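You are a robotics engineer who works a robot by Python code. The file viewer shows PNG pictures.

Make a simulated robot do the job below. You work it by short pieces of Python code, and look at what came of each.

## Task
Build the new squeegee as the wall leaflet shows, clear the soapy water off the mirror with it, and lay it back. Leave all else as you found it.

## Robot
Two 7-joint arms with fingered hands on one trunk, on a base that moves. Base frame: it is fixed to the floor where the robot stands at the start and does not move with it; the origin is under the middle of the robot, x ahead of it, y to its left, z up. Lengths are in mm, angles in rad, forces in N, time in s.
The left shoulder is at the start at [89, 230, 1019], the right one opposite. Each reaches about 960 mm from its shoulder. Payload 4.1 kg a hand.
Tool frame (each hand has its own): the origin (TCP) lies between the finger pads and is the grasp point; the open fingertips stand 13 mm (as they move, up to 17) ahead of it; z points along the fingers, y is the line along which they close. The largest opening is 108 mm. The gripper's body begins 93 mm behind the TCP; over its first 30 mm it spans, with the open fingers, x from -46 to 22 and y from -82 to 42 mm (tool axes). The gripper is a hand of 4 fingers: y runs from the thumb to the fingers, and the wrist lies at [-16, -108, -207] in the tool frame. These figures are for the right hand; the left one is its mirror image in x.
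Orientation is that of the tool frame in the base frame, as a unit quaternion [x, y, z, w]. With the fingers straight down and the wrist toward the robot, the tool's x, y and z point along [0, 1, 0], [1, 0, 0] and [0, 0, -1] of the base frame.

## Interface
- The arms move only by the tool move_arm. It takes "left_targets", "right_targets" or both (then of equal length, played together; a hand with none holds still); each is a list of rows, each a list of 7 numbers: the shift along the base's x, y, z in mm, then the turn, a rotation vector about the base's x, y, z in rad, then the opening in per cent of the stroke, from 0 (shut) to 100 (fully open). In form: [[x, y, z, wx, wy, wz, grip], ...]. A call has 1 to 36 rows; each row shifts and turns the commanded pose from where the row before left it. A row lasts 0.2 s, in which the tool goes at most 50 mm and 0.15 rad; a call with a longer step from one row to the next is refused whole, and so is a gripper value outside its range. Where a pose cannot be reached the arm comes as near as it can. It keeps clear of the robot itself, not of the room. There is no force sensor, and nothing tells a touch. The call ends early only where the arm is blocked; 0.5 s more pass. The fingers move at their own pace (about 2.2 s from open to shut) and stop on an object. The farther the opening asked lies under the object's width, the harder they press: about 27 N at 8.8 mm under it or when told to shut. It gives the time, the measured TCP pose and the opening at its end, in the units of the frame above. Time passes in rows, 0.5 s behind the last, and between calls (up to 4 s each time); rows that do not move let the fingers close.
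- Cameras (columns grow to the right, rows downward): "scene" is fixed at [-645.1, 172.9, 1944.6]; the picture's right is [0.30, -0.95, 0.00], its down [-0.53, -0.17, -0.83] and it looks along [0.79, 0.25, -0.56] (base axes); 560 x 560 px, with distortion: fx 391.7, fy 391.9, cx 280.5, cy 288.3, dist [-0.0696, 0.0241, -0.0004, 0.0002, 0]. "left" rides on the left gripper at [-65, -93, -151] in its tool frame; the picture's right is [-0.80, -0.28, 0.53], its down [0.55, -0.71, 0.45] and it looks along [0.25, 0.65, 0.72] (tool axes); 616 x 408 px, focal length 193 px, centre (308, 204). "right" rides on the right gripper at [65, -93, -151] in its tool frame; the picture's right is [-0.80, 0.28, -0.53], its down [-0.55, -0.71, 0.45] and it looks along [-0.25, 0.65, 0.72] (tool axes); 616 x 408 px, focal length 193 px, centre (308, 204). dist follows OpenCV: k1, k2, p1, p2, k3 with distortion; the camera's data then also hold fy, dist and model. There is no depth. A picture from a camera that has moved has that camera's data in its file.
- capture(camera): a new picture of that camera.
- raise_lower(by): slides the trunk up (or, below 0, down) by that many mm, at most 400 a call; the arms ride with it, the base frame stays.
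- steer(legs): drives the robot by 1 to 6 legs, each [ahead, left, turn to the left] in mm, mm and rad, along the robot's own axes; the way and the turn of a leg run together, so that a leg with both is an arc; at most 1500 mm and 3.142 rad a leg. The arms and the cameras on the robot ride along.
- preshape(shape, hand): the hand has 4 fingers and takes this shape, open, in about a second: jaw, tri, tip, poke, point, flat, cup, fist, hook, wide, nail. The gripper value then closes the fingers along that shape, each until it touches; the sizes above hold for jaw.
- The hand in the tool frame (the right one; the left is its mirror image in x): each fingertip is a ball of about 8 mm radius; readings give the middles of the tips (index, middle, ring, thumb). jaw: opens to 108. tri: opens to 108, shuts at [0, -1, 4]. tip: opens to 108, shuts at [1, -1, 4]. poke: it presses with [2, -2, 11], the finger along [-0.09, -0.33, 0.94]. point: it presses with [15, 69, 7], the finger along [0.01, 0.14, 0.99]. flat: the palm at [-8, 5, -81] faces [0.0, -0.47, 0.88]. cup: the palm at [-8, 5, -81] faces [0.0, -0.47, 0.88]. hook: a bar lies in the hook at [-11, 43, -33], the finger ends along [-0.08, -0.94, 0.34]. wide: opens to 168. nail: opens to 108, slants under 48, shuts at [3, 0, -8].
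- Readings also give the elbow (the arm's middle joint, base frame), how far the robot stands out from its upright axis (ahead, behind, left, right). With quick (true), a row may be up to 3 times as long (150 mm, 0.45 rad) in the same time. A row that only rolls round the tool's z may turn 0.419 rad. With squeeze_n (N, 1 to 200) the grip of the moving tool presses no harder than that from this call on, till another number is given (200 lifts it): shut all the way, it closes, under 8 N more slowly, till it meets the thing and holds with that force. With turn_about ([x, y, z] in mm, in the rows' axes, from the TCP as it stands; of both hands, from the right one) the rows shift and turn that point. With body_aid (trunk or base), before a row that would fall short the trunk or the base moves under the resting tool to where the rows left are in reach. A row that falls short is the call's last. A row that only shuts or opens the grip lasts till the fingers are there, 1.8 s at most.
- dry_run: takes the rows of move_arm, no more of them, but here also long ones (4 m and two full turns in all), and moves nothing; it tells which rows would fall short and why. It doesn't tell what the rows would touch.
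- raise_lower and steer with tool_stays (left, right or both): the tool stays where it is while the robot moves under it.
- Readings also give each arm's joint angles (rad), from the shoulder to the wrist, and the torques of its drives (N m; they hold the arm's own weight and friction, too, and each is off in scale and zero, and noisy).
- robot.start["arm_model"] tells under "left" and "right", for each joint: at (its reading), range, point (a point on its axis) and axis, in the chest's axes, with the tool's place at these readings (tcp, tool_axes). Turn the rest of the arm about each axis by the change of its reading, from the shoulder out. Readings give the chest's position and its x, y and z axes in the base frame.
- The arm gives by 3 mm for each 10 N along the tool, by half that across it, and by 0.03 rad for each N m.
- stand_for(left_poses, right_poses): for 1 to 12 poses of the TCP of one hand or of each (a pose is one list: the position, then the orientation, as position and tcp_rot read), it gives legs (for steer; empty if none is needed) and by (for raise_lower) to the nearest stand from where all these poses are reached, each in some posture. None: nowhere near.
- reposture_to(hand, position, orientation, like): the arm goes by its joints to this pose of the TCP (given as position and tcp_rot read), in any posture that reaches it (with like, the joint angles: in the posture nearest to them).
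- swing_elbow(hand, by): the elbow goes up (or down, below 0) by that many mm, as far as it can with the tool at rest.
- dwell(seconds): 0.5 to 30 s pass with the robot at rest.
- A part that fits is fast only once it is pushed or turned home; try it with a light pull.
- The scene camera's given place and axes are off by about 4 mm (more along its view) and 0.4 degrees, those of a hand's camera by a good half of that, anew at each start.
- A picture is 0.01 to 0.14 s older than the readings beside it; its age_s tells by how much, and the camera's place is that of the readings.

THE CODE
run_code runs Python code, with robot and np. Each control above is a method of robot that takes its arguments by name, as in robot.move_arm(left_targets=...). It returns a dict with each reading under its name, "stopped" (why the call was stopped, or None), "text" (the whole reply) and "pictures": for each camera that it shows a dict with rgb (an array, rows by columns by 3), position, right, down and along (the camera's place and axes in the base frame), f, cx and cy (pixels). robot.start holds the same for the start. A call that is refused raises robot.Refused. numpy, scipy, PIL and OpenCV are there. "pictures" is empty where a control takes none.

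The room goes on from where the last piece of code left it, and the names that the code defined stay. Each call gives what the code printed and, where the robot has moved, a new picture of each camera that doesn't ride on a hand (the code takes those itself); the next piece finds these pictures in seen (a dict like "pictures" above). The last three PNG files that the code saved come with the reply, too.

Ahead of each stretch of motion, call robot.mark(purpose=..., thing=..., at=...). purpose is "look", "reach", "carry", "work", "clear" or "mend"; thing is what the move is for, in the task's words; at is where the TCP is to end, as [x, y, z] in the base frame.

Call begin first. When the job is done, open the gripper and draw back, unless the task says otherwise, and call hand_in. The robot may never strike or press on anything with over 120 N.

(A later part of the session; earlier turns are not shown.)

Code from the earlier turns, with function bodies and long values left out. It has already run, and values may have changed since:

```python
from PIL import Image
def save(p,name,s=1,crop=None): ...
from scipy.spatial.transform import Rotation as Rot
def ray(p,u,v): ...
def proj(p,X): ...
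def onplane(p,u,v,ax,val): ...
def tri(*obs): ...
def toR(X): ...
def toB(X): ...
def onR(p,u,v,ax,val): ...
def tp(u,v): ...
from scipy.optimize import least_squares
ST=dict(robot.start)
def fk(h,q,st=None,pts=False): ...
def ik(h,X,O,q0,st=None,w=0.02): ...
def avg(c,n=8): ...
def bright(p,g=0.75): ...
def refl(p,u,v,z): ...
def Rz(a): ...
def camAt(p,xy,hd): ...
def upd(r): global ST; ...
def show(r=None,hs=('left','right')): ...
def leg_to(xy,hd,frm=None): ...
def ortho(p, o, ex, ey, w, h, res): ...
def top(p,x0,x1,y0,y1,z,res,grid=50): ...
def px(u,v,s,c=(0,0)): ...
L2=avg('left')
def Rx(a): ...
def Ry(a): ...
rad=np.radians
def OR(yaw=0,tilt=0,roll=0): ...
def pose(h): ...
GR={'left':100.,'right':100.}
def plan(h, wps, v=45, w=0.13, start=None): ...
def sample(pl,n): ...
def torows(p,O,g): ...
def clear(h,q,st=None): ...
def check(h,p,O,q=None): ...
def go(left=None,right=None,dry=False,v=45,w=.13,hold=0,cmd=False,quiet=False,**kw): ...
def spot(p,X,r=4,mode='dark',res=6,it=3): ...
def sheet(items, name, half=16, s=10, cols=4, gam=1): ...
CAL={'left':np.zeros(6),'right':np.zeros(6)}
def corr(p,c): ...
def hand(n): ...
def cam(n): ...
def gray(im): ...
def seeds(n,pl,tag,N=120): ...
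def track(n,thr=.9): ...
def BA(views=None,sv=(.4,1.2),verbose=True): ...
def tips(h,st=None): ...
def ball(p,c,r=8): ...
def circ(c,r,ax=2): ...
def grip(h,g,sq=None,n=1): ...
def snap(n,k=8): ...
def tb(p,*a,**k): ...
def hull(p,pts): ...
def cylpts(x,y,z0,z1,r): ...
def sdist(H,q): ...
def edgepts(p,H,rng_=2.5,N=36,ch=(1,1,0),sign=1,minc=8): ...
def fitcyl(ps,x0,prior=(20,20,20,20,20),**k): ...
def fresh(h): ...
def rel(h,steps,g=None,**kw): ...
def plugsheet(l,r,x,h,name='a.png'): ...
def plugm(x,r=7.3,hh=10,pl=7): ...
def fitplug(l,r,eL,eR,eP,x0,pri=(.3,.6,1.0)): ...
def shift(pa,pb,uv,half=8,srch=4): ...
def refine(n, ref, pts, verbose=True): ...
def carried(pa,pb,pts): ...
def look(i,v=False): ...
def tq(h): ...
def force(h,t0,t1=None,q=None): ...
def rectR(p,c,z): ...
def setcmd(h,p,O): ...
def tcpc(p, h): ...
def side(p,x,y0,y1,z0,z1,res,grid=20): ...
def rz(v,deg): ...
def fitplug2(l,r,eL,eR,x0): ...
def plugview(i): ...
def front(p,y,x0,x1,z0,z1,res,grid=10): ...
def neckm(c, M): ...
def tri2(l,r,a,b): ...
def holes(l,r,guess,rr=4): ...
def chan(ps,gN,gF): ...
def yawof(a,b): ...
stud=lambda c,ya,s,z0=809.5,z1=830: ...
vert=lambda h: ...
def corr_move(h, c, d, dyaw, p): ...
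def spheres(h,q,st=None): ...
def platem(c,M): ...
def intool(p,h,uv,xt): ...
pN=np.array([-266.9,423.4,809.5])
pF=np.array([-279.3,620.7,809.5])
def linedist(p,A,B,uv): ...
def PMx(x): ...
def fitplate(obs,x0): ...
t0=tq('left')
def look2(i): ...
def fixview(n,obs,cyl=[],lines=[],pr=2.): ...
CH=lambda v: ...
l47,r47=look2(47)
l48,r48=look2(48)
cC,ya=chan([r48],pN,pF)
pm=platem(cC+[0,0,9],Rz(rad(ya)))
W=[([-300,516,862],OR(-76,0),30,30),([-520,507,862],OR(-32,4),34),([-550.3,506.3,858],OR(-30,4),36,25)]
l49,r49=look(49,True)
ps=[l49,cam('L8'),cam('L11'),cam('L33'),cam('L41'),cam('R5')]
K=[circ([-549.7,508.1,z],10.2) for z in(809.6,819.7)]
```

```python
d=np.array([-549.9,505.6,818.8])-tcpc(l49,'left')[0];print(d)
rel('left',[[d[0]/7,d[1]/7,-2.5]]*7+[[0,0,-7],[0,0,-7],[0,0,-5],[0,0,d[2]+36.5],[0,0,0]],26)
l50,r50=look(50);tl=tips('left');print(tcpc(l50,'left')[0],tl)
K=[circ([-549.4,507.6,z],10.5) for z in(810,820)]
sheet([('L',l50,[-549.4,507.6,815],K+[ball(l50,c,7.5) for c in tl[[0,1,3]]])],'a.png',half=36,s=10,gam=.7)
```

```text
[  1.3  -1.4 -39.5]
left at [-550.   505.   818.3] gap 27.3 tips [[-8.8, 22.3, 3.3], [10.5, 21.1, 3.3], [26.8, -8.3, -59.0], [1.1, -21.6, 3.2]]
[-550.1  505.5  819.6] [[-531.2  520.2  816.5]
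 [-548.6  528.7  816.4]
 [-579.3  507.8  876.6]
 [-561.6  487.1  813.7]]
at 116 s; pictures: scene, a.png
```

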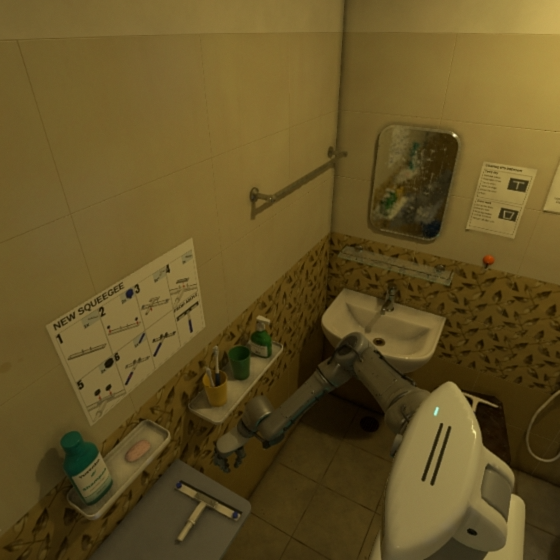

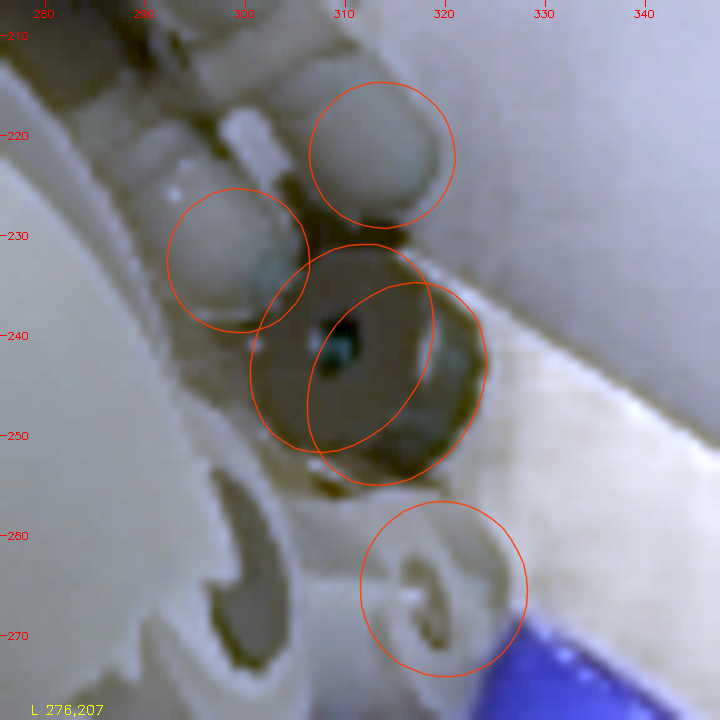

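```python
rel('left',[[0,0,-.6]],0,squeeze_n=10)
l51,r51=look(51);print(tcpc(l51,'left')[0])
robot.mark(purpose='carry',thing='first black knob',at=list(toB([-272.4,496.4,832])))
rel('left',[[0,0,4],[0,0,7],[0,0,9],[0,0,12]])
l52,r52=look(52);print(tcpc(l52,'left')[0],'knob in hand',shift(l51,l52,(310,242),5))
sheet([('L',l51,(312,243),K),('L',l52,(318,246))],'a.png',half=32,s=10,gam=.7)
```

```text
left at [-550.1  505.1  818.2] gap 14.9 tips [[-9.6, 14.6, 4.3], [9.6, 14.5, 4.7], [26.5, -8.2, -62.3], [-0.2, -15.3, 2.6]]
[-550.2  505.6  819.6]
left at [-550.8  506.   851.7] gap 14.6 tips [[-9.6, 14.6, 4.3], [8.9, 14.5, 5.0], [28.3, -4.4, -71.0], [-0.2, -13.7, 3.1]]
[-550.2  505.4  851.1] knob in hand (array([-0.1, -0.4]), 0.625)
at 118 s; pictures: scene, a.png
```

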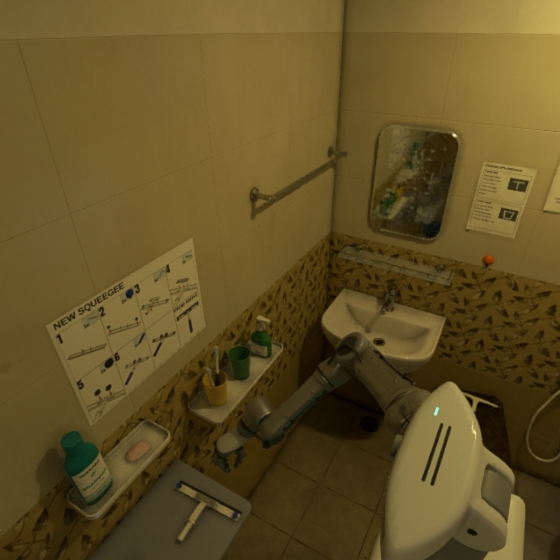

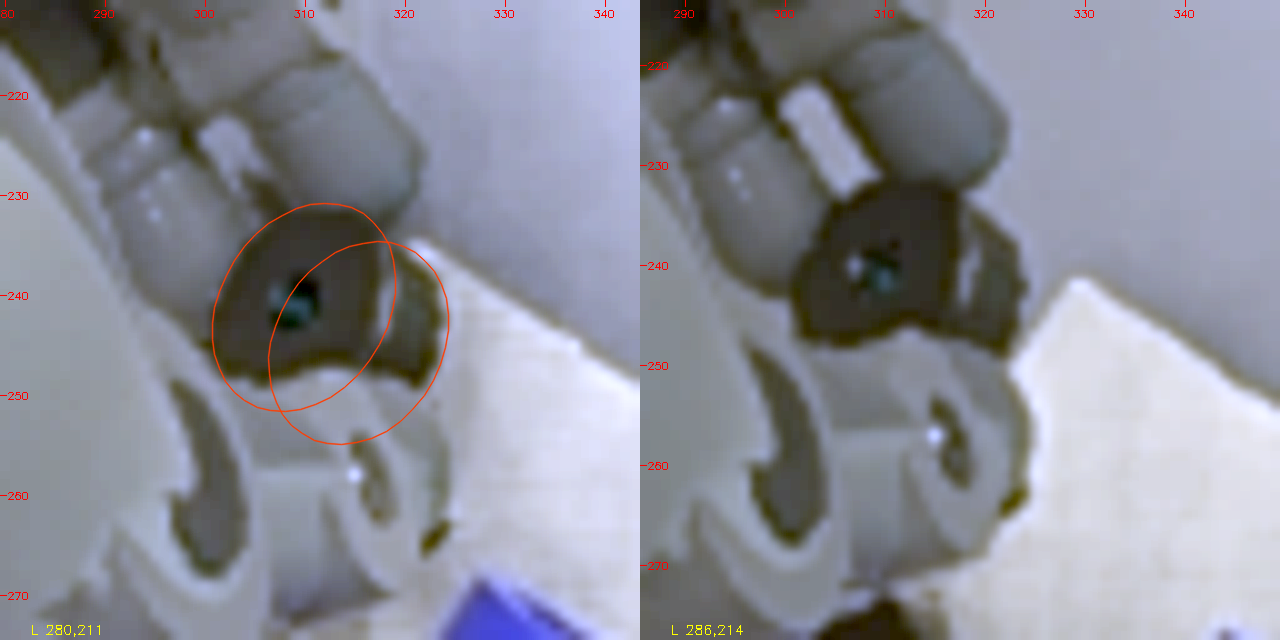

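```python
sN=CH([0,-24,20.5]);sF=CH([0,24,20.5]);print(sN,sF)
setcmd('left',*tcpc(l52,'left'))
tg=np.r_[sN[:2]-[.7,2.1],853]
go(left=[([-520,504,862],OR(-30,4),0,30),(tg+[-25,0,9],OR(-30,4),0),(tg+[0,0,6],OR(-30,4),0,20),(tg,OR(-30,4),0,6)],cmd=True,hold=1)
l53,r53=look(53,True);print(tcpc(l53,'left')[0])
cC,ya=chan([l53,r53],pN,pF)
Kc=[carried(l51,l53,c) for c in K]
sheet([('L',l53,sN+[0,0,10],Kc+stud(cC,ya,-1,817.3)),('R',r53,sN+[0,0,10],Kc+stud(cC,ya,-1,817.3)),('L',l53,sN+[0,0,10]),('R',r53,sN+[0,0,10])],'a.png',half=30,s=11,gam=.6,cols=2)
```

```text
[-271.9  498.3  830. ] [-274.9  546.2  830. ]
left at [-271.1  496.7  853.5] err [1.4 0.5 0.5] rot err deg [-0.2 -0.  -0.3] gap 15.1 q [0.951, 0.281, -1.466, 1.592, 0.269, -1.059, 1.257] clear (70, 'fing', 'table')
["left joints allow a turn about the tool's z of: [0.873, -1.396]"]
L53 28 [ 0.9 -0.8  1.  -2.2  0.4 -1.4] 0.07289201158354786
R53 72 [-1.9 -1.1 -0.6  0.8 -0.1 -0.5] 0.06566071131352658
[-272.   497.4  852.9]
 channel [-273.1  522.2  809.5] yaw 3.67 len 198.2 [array([-266.7,  423.3,  809.5]), array([-279.4,  621.1,  809.5])]
at 121 s; pictures: scene, a.png
```

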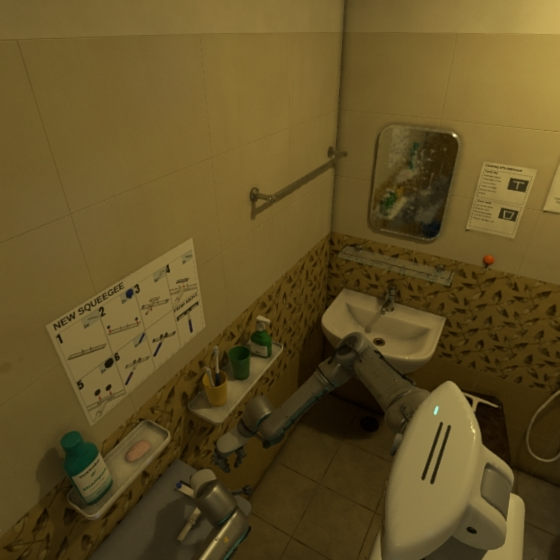

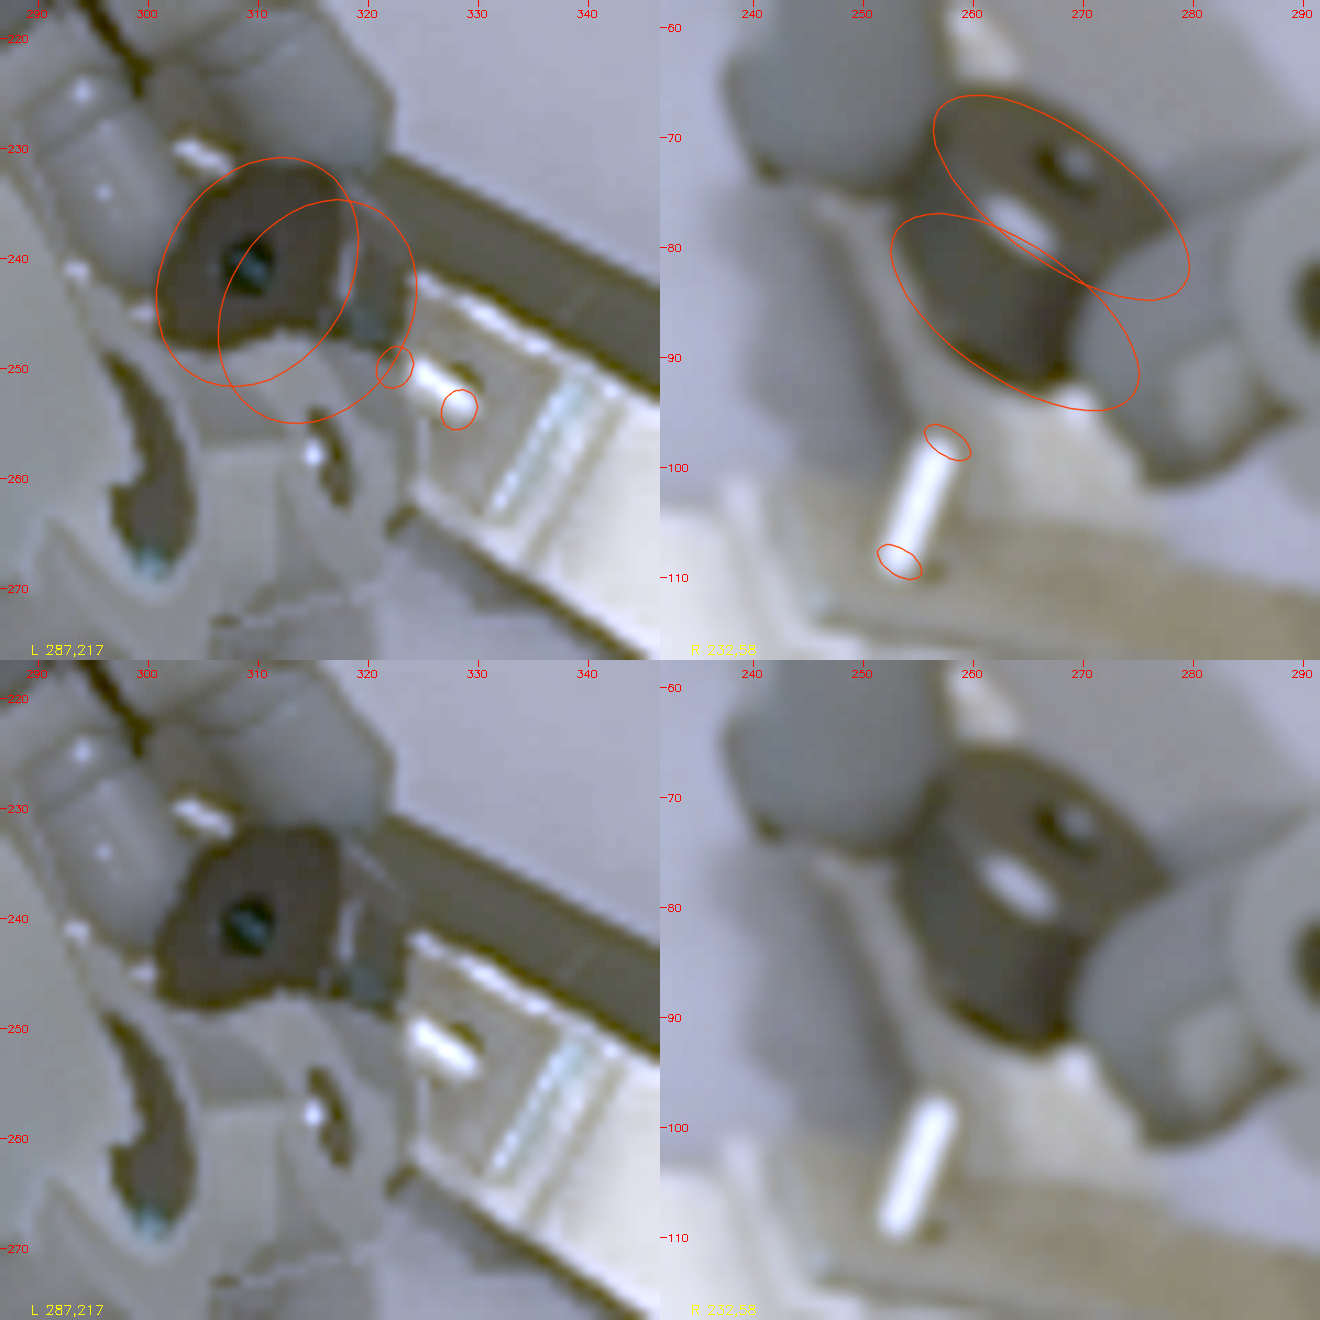

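```python
def knobm(x,r=10.5,hh=10.3):
    # x: centre of the top face, tilt about room x, y
    M=Rot.from_rotvec(rad([x[3],x[4],0])).as_matrix()
    return [c@M.T+x[:3] for c in(circ([0,0,-hh],r-.4),circ([0,0,-.9],r),circ([0,0,0],r-.9),circ([0,0,0],2.4),circ([0,0,-hh],2.4))]
def fitknob(l,r,hL,hR,eL,eR,x0):
    def f(x):
        hd=np.vstack(knobm(x[:5],*x[5:])[:3])
        return np.r_[(proj(l,toB(x[:3]))[0]-hL)/.3,(proj(r,toB(x[:3]))[0]-hR)/.35,sdist(hull(l,hd),np.array(eL))/.4,sdist(hull(r,hd),np.array(eR))/.4,x[3:5]/5,(x[5]-10.5)/.3,(x[6]-10.3)/.6]
    s=least_squares(f,np.r_[x0,10.5,10.3]);print('fit',s.x,'rms',np.sqrt(np.mean(s.fun**2)).round(2),'sd',np.sqrt(np.diag(np.linalg.inv(s.jac.T@s.jac))))
    m=knobm(s.x[:5],*s.x[5:]);return s.x,m
print(tri2(l53,r53,(309,241),(268.3,72.7)))
xk,mk=fitknob(l53,r53,(309,241),(268.3,72.7),[(300.6,245),(303.5,235.5),(307,232.2),(312,231.2),(320.5,235),(323.3,241),(323.5,245)],
 [(262,65.3),(267,66.5),(272,70.3),(276,75),(252.8,77),(253.3,82),(255.5,87),(259,91),(263,93),(266,93.4)],[-271,499,853,0,0])
sN=CH([0,-24,20.5]);bot=mk[4][:-1].mean(0);print('stud',sN,'bottom',bot,'to go',sN-bot,'stud tip by R',onR(r53,256.8,98,2,829.3),'base by L',onR(l53,328,253.2,2,817.3))
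sheet([('L',l53,sN+[0,0,10],mk+stud(cC,ya,-1,817.3)),('R',r53,sN+[0,0,10],mk+stud(cC,ya,-1,817.3))],'a.png',half=30,s=12,gam=.6,cols=2)
```

```text
(array([-271.5,  498.5,  855.2]), 0.13)
fit [-271.4  498.8  854.6    1.    -0.1   10.5   11.5] rms 1.21 sd [0.2 0.2 0.2 1.6 1.4 0.2 0.3]
stud [-271.5  498.3  830. ] bottom [-271.4  499.   843.1] to go [ -0.1  -0.7 -13.1] stud tip by R [-271.7  497.6  829.3] base by L [-271.2  498.6  817.3]
at 121 s; pictures: a.png
```

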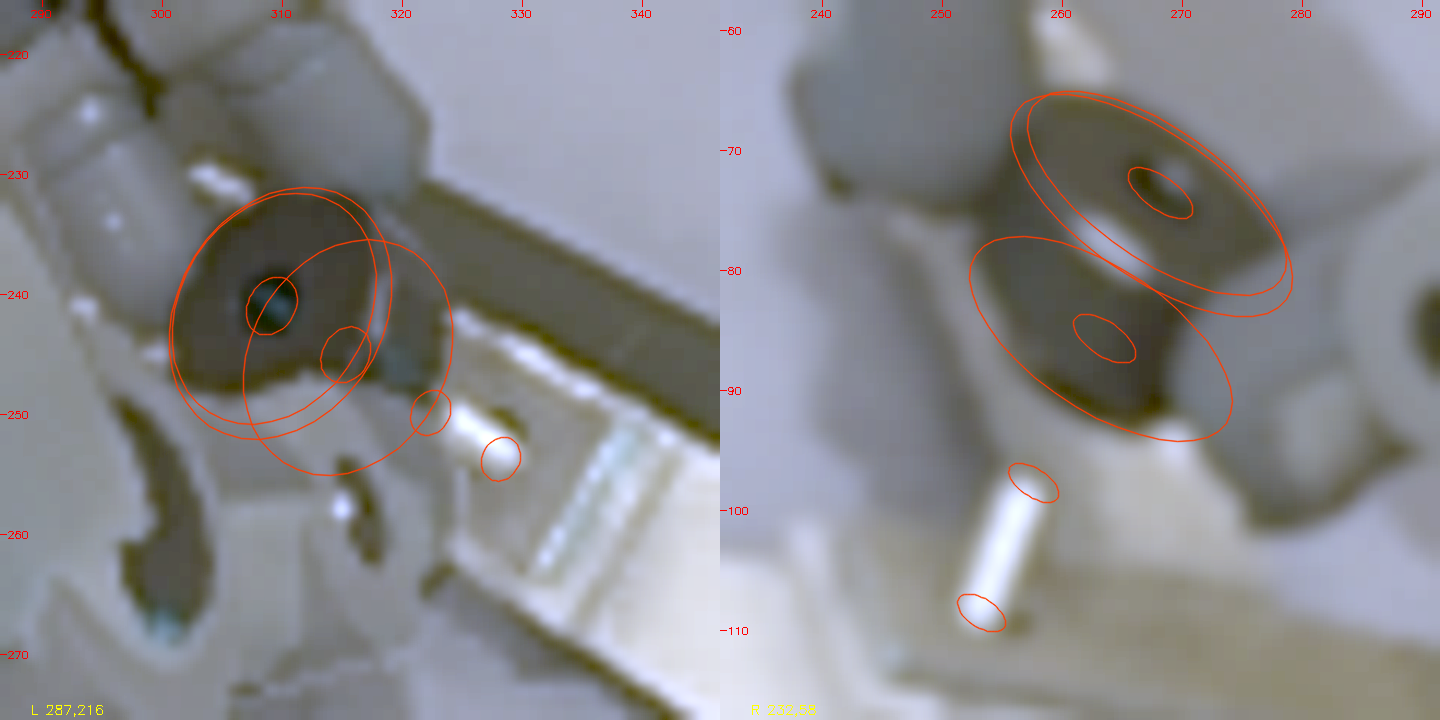

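```python
robot.mark(purpose='work',thing='first black knob onto its stud',at=list(toB([-272,496.8,828])))
t0=tq('left')
rel('left',[[-.1,-.6,-5],[0,0,-5],[0,0,-3],[0,0,-2.5],[0,0,-2.5],[0,0,0]])
print('force',force('left',t0))
def knobview(i,s,l0,mk):
    l,r=look(i);print('tcp',tcpc(l,'left')[0],'knob in L',shift(l0,l,(309,240),5))
    global cC,ya
    cC,ya=chan([l,r],pN,pF);mc=[carried(l0,l,c) for c in mk];print('carried bottom',mc[4][:-1].mean(0),'stud',CH([0,24*s,20.5]))
    sheet([('L',l,CH([0,24*s,20]),mc+stud(cC,ya,s,817.3)),('R',r,CH([0,24*s,20]),mc+stud(cC,ya,s,817.3)),('L',l,CH([0,24*s,20])),('R',r,CH([0,24*s,20]))],'a.png',half=30,s=11,gam=.6,cols=2);return l,r
l54,r54=knobview(54,-1,l53,mk)
```

```text
left at [-273.2  496.9  834.5] gap 14.3 tips [[-9.6, 14.6, 4.3], [9.0, 13.7, 4.0], [28.3, -4.4, -71.0], [0.2, -14.5, 3.7]]
force [-0.7 -0.9  1.4]
tcp [-273.4  496.3  834.6] knob in L (array([0.4, 0.1]), 0.727)
 channel [-274.2  522.   809.5] yaw 3.35 len 198.5 [array([-268.4,  422.9,  809.5]), array([-280. ,  621. ,  809.5])]
carried bottom [-272.9  497.9  824.7] stud [-272.8  498.   830. ]
at 123 s; pictures: scene, a.png
```

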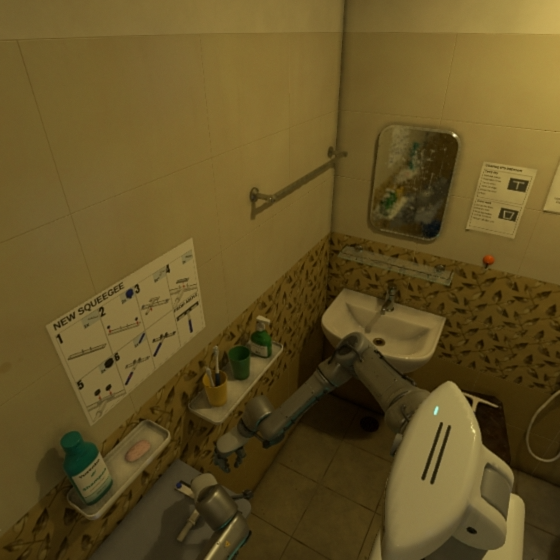

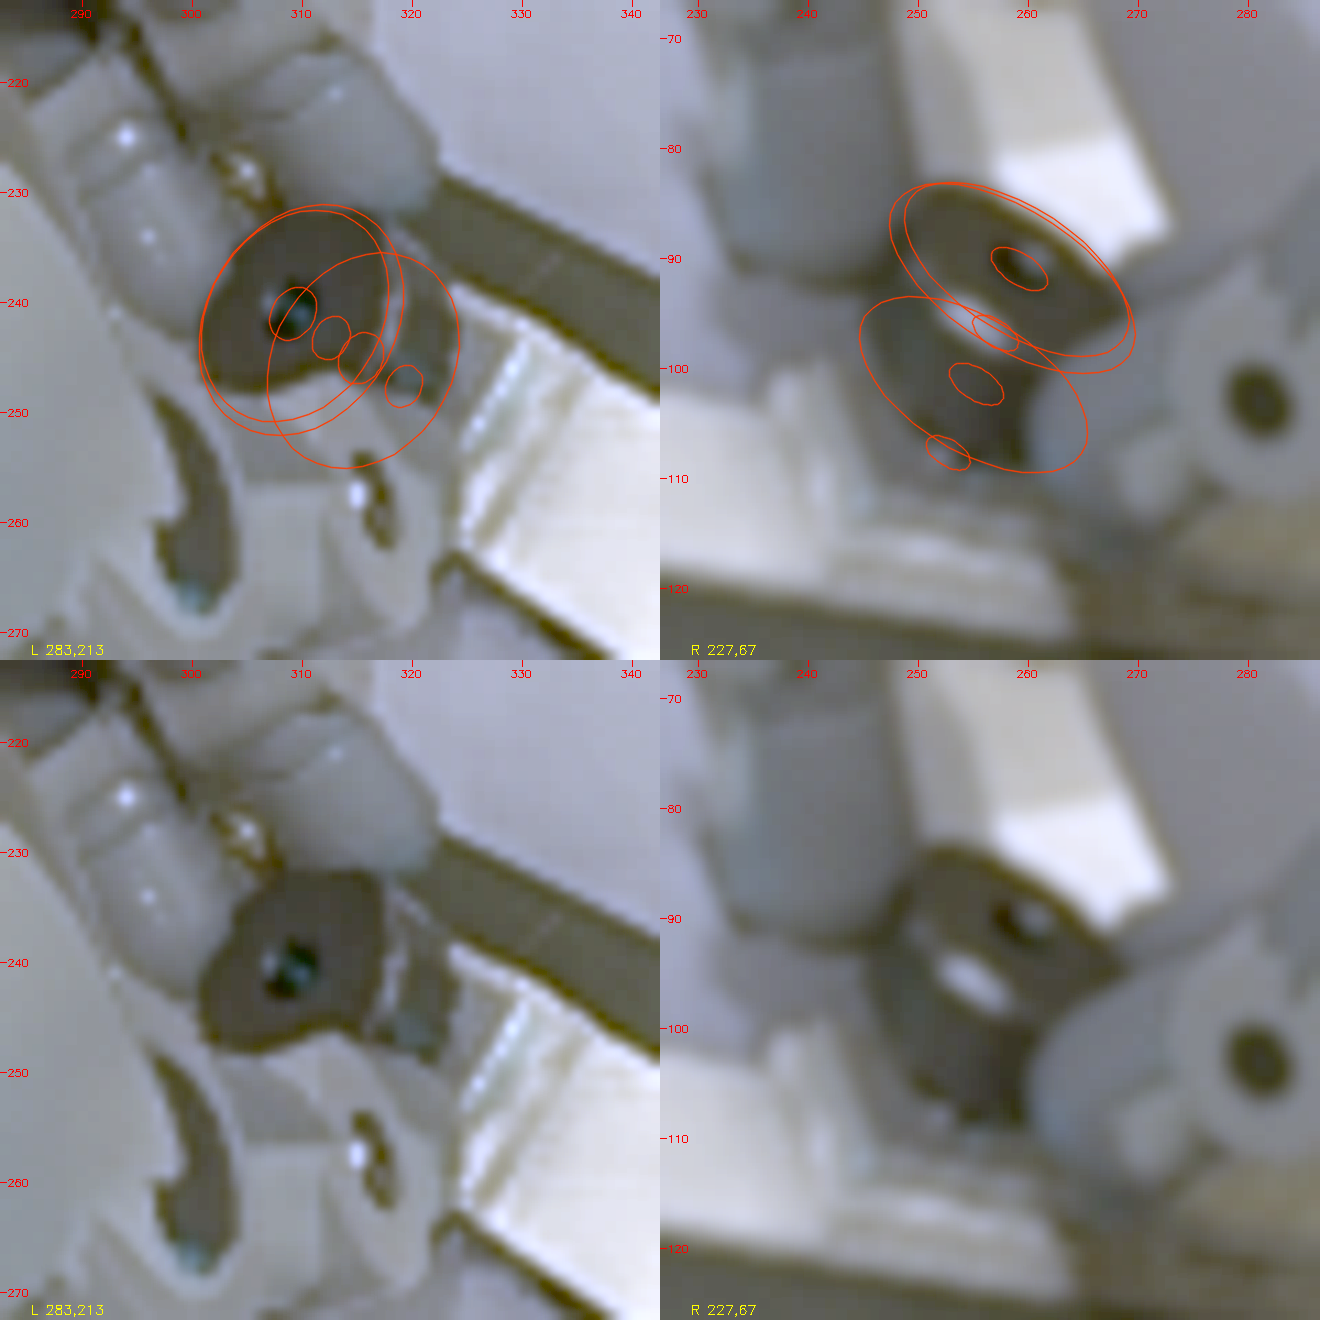

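```python
rel('left',[[0,0,-2.5],[0,0,-2.5],[0,0,-2],[0,0,-2],[0,0,0]],squeeze_n=18)
print('force',force('left',t0))
l55,r55=knobview(55,-1,l53,mk)
```

```text
left at [-273.1  496.9  833.5] gap 14.5 tips [[-10.0, 14.5, 4.1], [9.9, 14.3, 3.4], [28.3, -4.4, -71.0], [-0.4, -13.7, 3.2]]
force [-3.7 -2.  14.8]
tcp [-273.1  496.2  832.4] knob in L (array([-1.1, -0.5]), 0.875)
 channel [-274.3  521.9  809.5] yaw 3.4 len 198.3 [array([-268.4,  422.9,  809.5]), array([-280.2,  620.9,  809.5])]
carried bottom [-272.5  497.9  822.6] stud [-272.9  497.9  830. ]
at 125 s; pictures: scene, a.png
```

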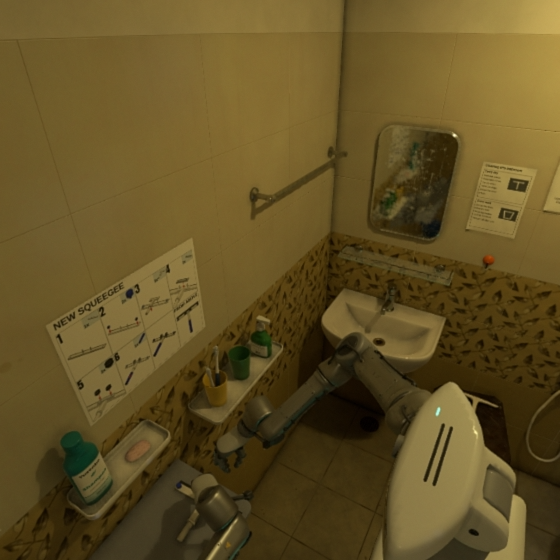

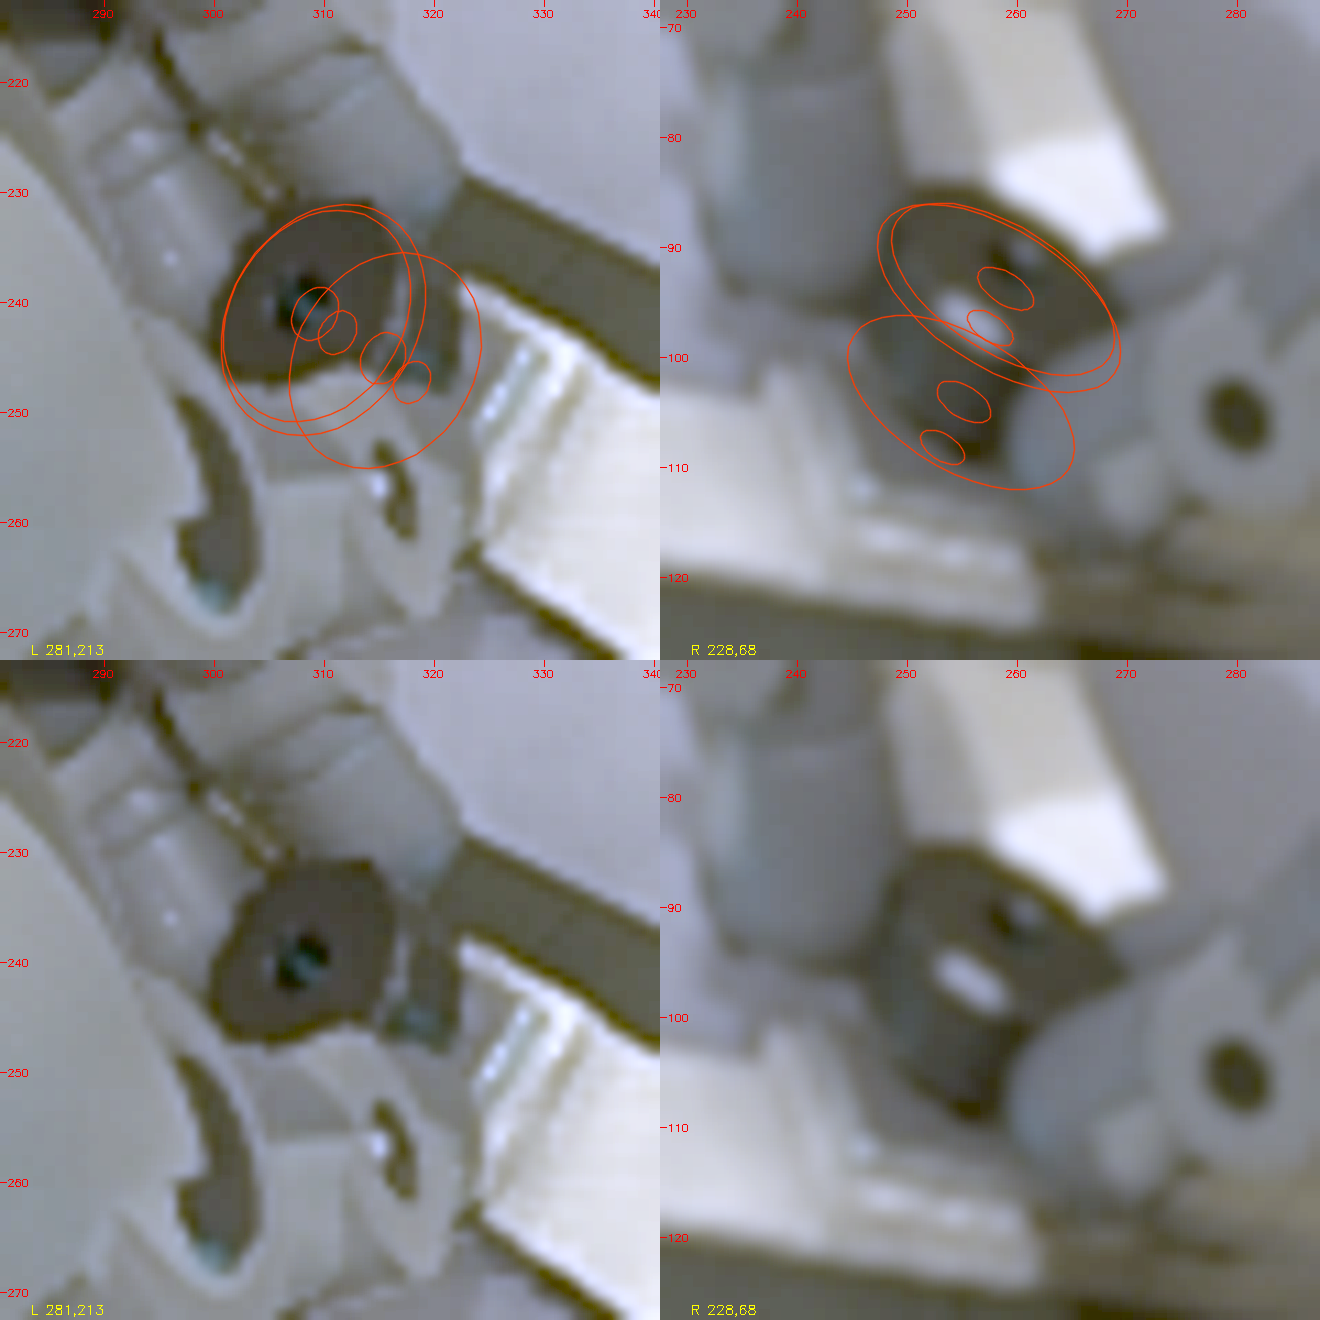

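```python
def leaf(p,x0,x1,z0,z1,res,y=697): return ortho(bright(p,1.3),[x0,y,z1],[1,0,0],[0,0,-1],x1-x0,z1-z0,res)
Image.fromarray(np.hstack([leaf(cam('L4'),-410,-295,1195,1335,6),leaf(cam('R4'),-410,-295,1195,1335,6)])).save('a.png')
Image.fromarray(leaf(cam('R4'),-315,-100,1195,1335,6)).save('b.png')
Image.fromarray(leaf(corr(L2,CAL['left']),-410,-100,1195,1335,4.6,690)).save('c.png')
```

```text
at 125 s; pictures: a.png, b.png, c.png
```

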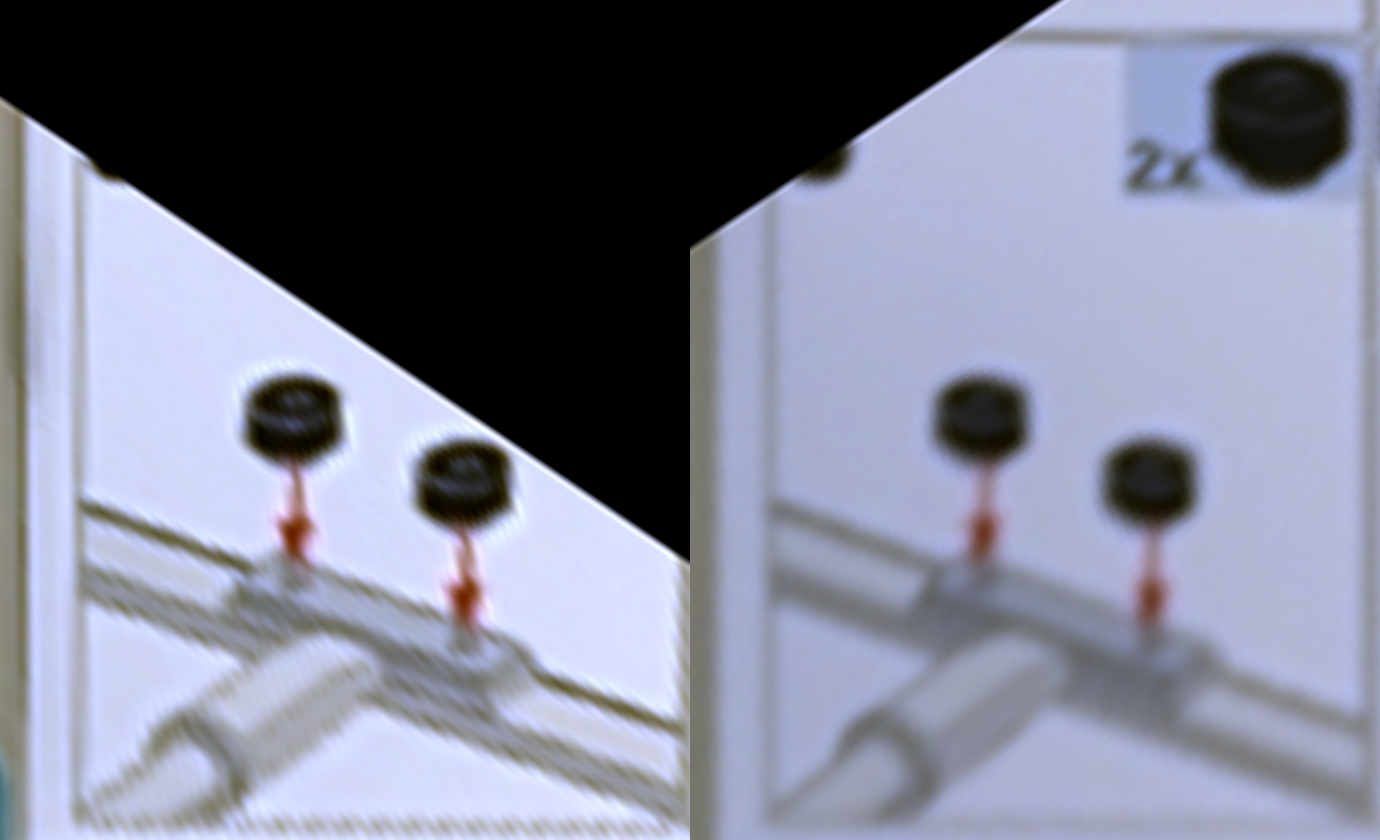

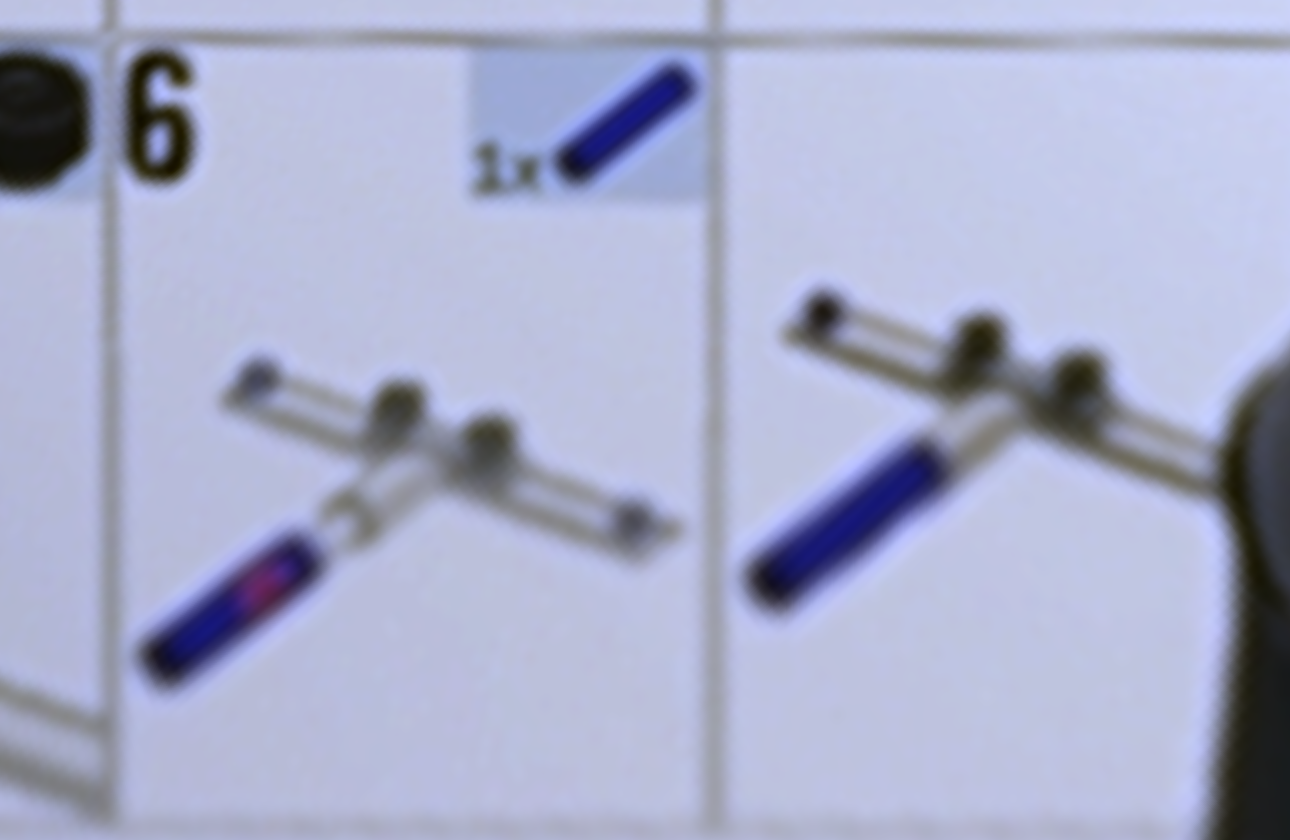

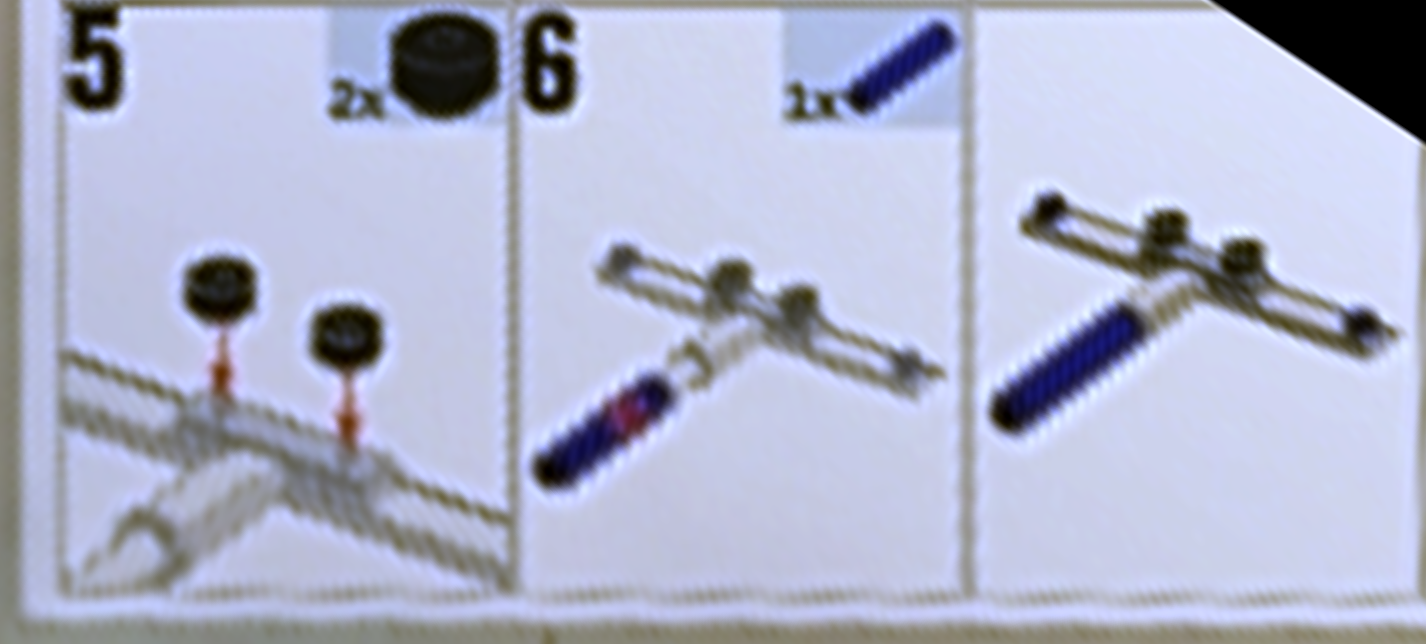

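```python
def turn(deg,ax,dz=0,g=None,step=.14,pre=[],post=[],**kw):
    # turn the left hand about the vertical through ax (room x, y)
    n=int(np.ceil(abs(rad(deg))/step));p=AXOFF.copy();steps=list(pre)
    for i in range(n):
        q=Rz(rad(deg)/n)@p;steps.append([*(q-p)[:2],dz/n,0,0,rad(deg)/n]);p=q
    AXOFF[:]=p
    return rel('left',steps+list(post),g,**kw)
AXOFF=np.r_[(tcpc(l55,'left')[0]-CH([0,-24,0]))[:2],0];print(AXOFF)
tA=tq('left');qA=np.array(ST['left_joint angles'])
turn(-48,None,dz=1.5,post=[[0,0,0]])
print(ST['left_joint angles'],tq('left'))
l56,r56=look2(56);print(tcpc(l56,'left')[0]);cC,ya=chan([r56],pN,pF)
sheet([('R55',r55,CH([0,-24,20])),('R',r56,CH([0,-24,20])),('L55',l55,(312,243)),('L',l56,(312,243))],'a.png',half=30,s=11,gam=.6,cols=2)
```

```text
[-0.3 -1.7  0. ]
left at [-273.2  498.5  831.8] gap 14.4 tips [[-10.0, 14.8, 4.2], [9.9, 14.3, 3.4], [28.3, -4.4, -71.0], [-0.4, -13.7, 3.2]]
[1.333, 0.337, -1.923, 1.452, 0.944, -0.194, 0.52] [16.9  7.2  4.4 -0.1 -0.4 -0.5 -0.2]
[-274.2  497.8  832.7]
 channel [-272.8  521.2  809.5] yaw 2.77 len 198.1 [array([-268. ,  422.3,  809.5]), array([-277.6,  620.2,  809.5])]
at 127 s; pictures: scene, a.png
```

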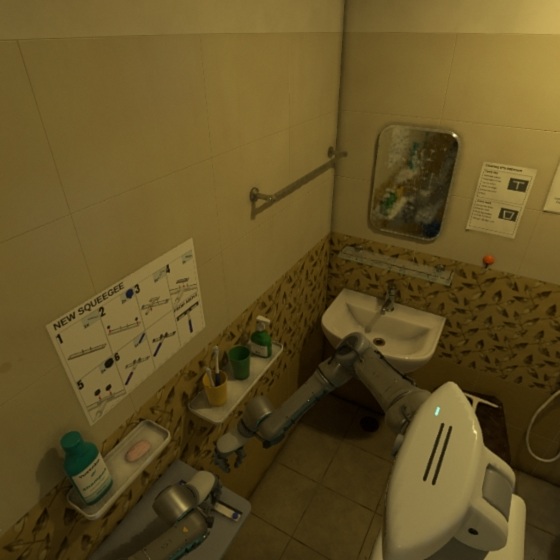

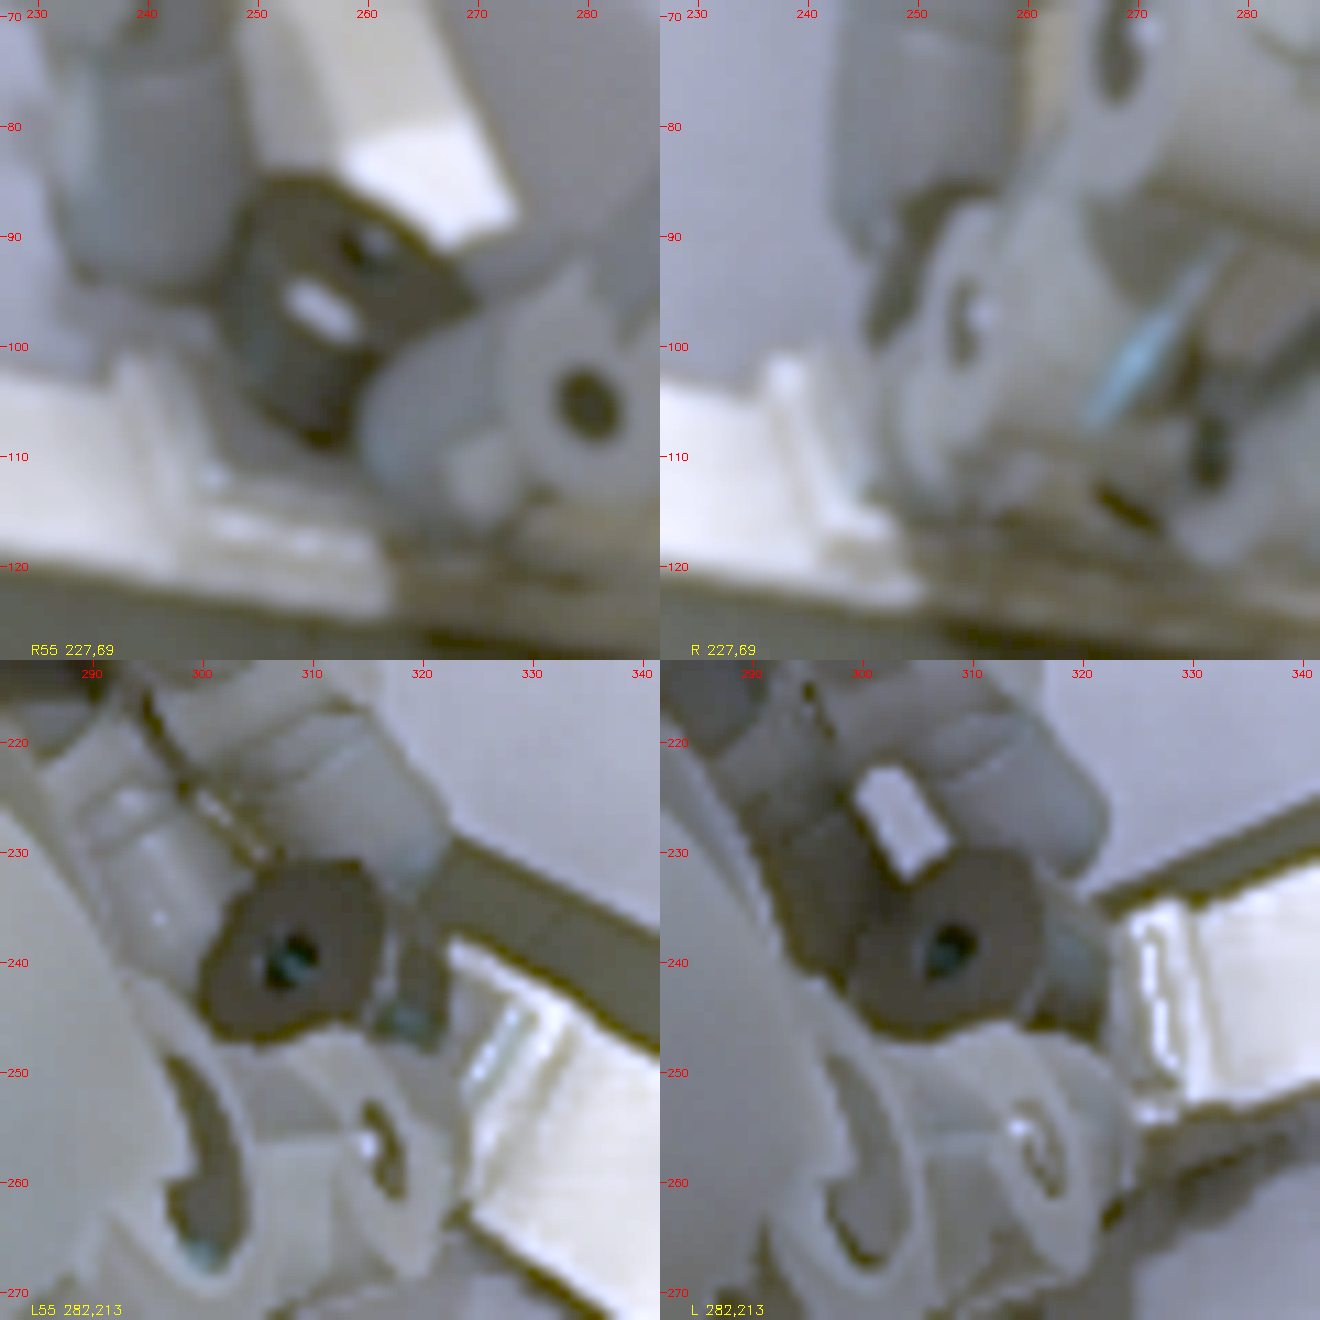

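```python
rel('left',[[0,0,5.5]],25)
turn(58,None,dz=2.5,post=[[0,0,0]])
l57,r57=look(57,True);print(tcpc(l57,'left')[0]);cC,ya=chan([l57,r57],pN,pF)
def topz(r,uv,s):
    a=CH([0,24*s,0]);o,d=ray(r,*uv);o=toR(o);d=toR(d);t=((a-o)[:2]@d[:2])/(d[:2]@d[:2]);return o+d*t-[a[0],a[1],0]
km=knobm(np.r_[CH([0,-24,0])[:2],836.2,0,0],10.5,10)
sheet([('L',l57,CH([0,-24,20]),km[:4]),('R',r57,CH([0,-24,20]),km[:4]),('L',l57,CH([0,-24,20])),('R',r57,CH([0,-24,20]))],'a.png',half=26,s=13,gam=.6,cols=2)
```

```text
left at [-274.3  496.5  832. ] gap 28.0 tips [[-9.5, 21.5, 3.4], [10.2, 21.6, 4.3], [27.6, -6.1, -60.5], [0.9, -21.8, 3.0]]
left at [-273.   494.8  835.6] gap 27.4 tips [[-9.5, 21.5, 3.4], [9.9, 20.8, 5.1], [27.6, -6.1, -60.5], [0.9, -21.8, 3.0]]
L57 33 [-0.   0.2  1.2 -0.2 -0.3 -0.3] 0.07026271545574048
R57 74 [-1.  -0.9 -0.3 -0.8  0.2  0.1] 0.05856312814127307
[-272.4  495.7  834.9]
 channel [-273.3  521.6  809.5] yaw 2.34 len 197.4 [array([-269.3,  423. ,  809.5]), array([-277.3,  620.2,  809.5])]
at 131 s; pictures: scene, a.png
```

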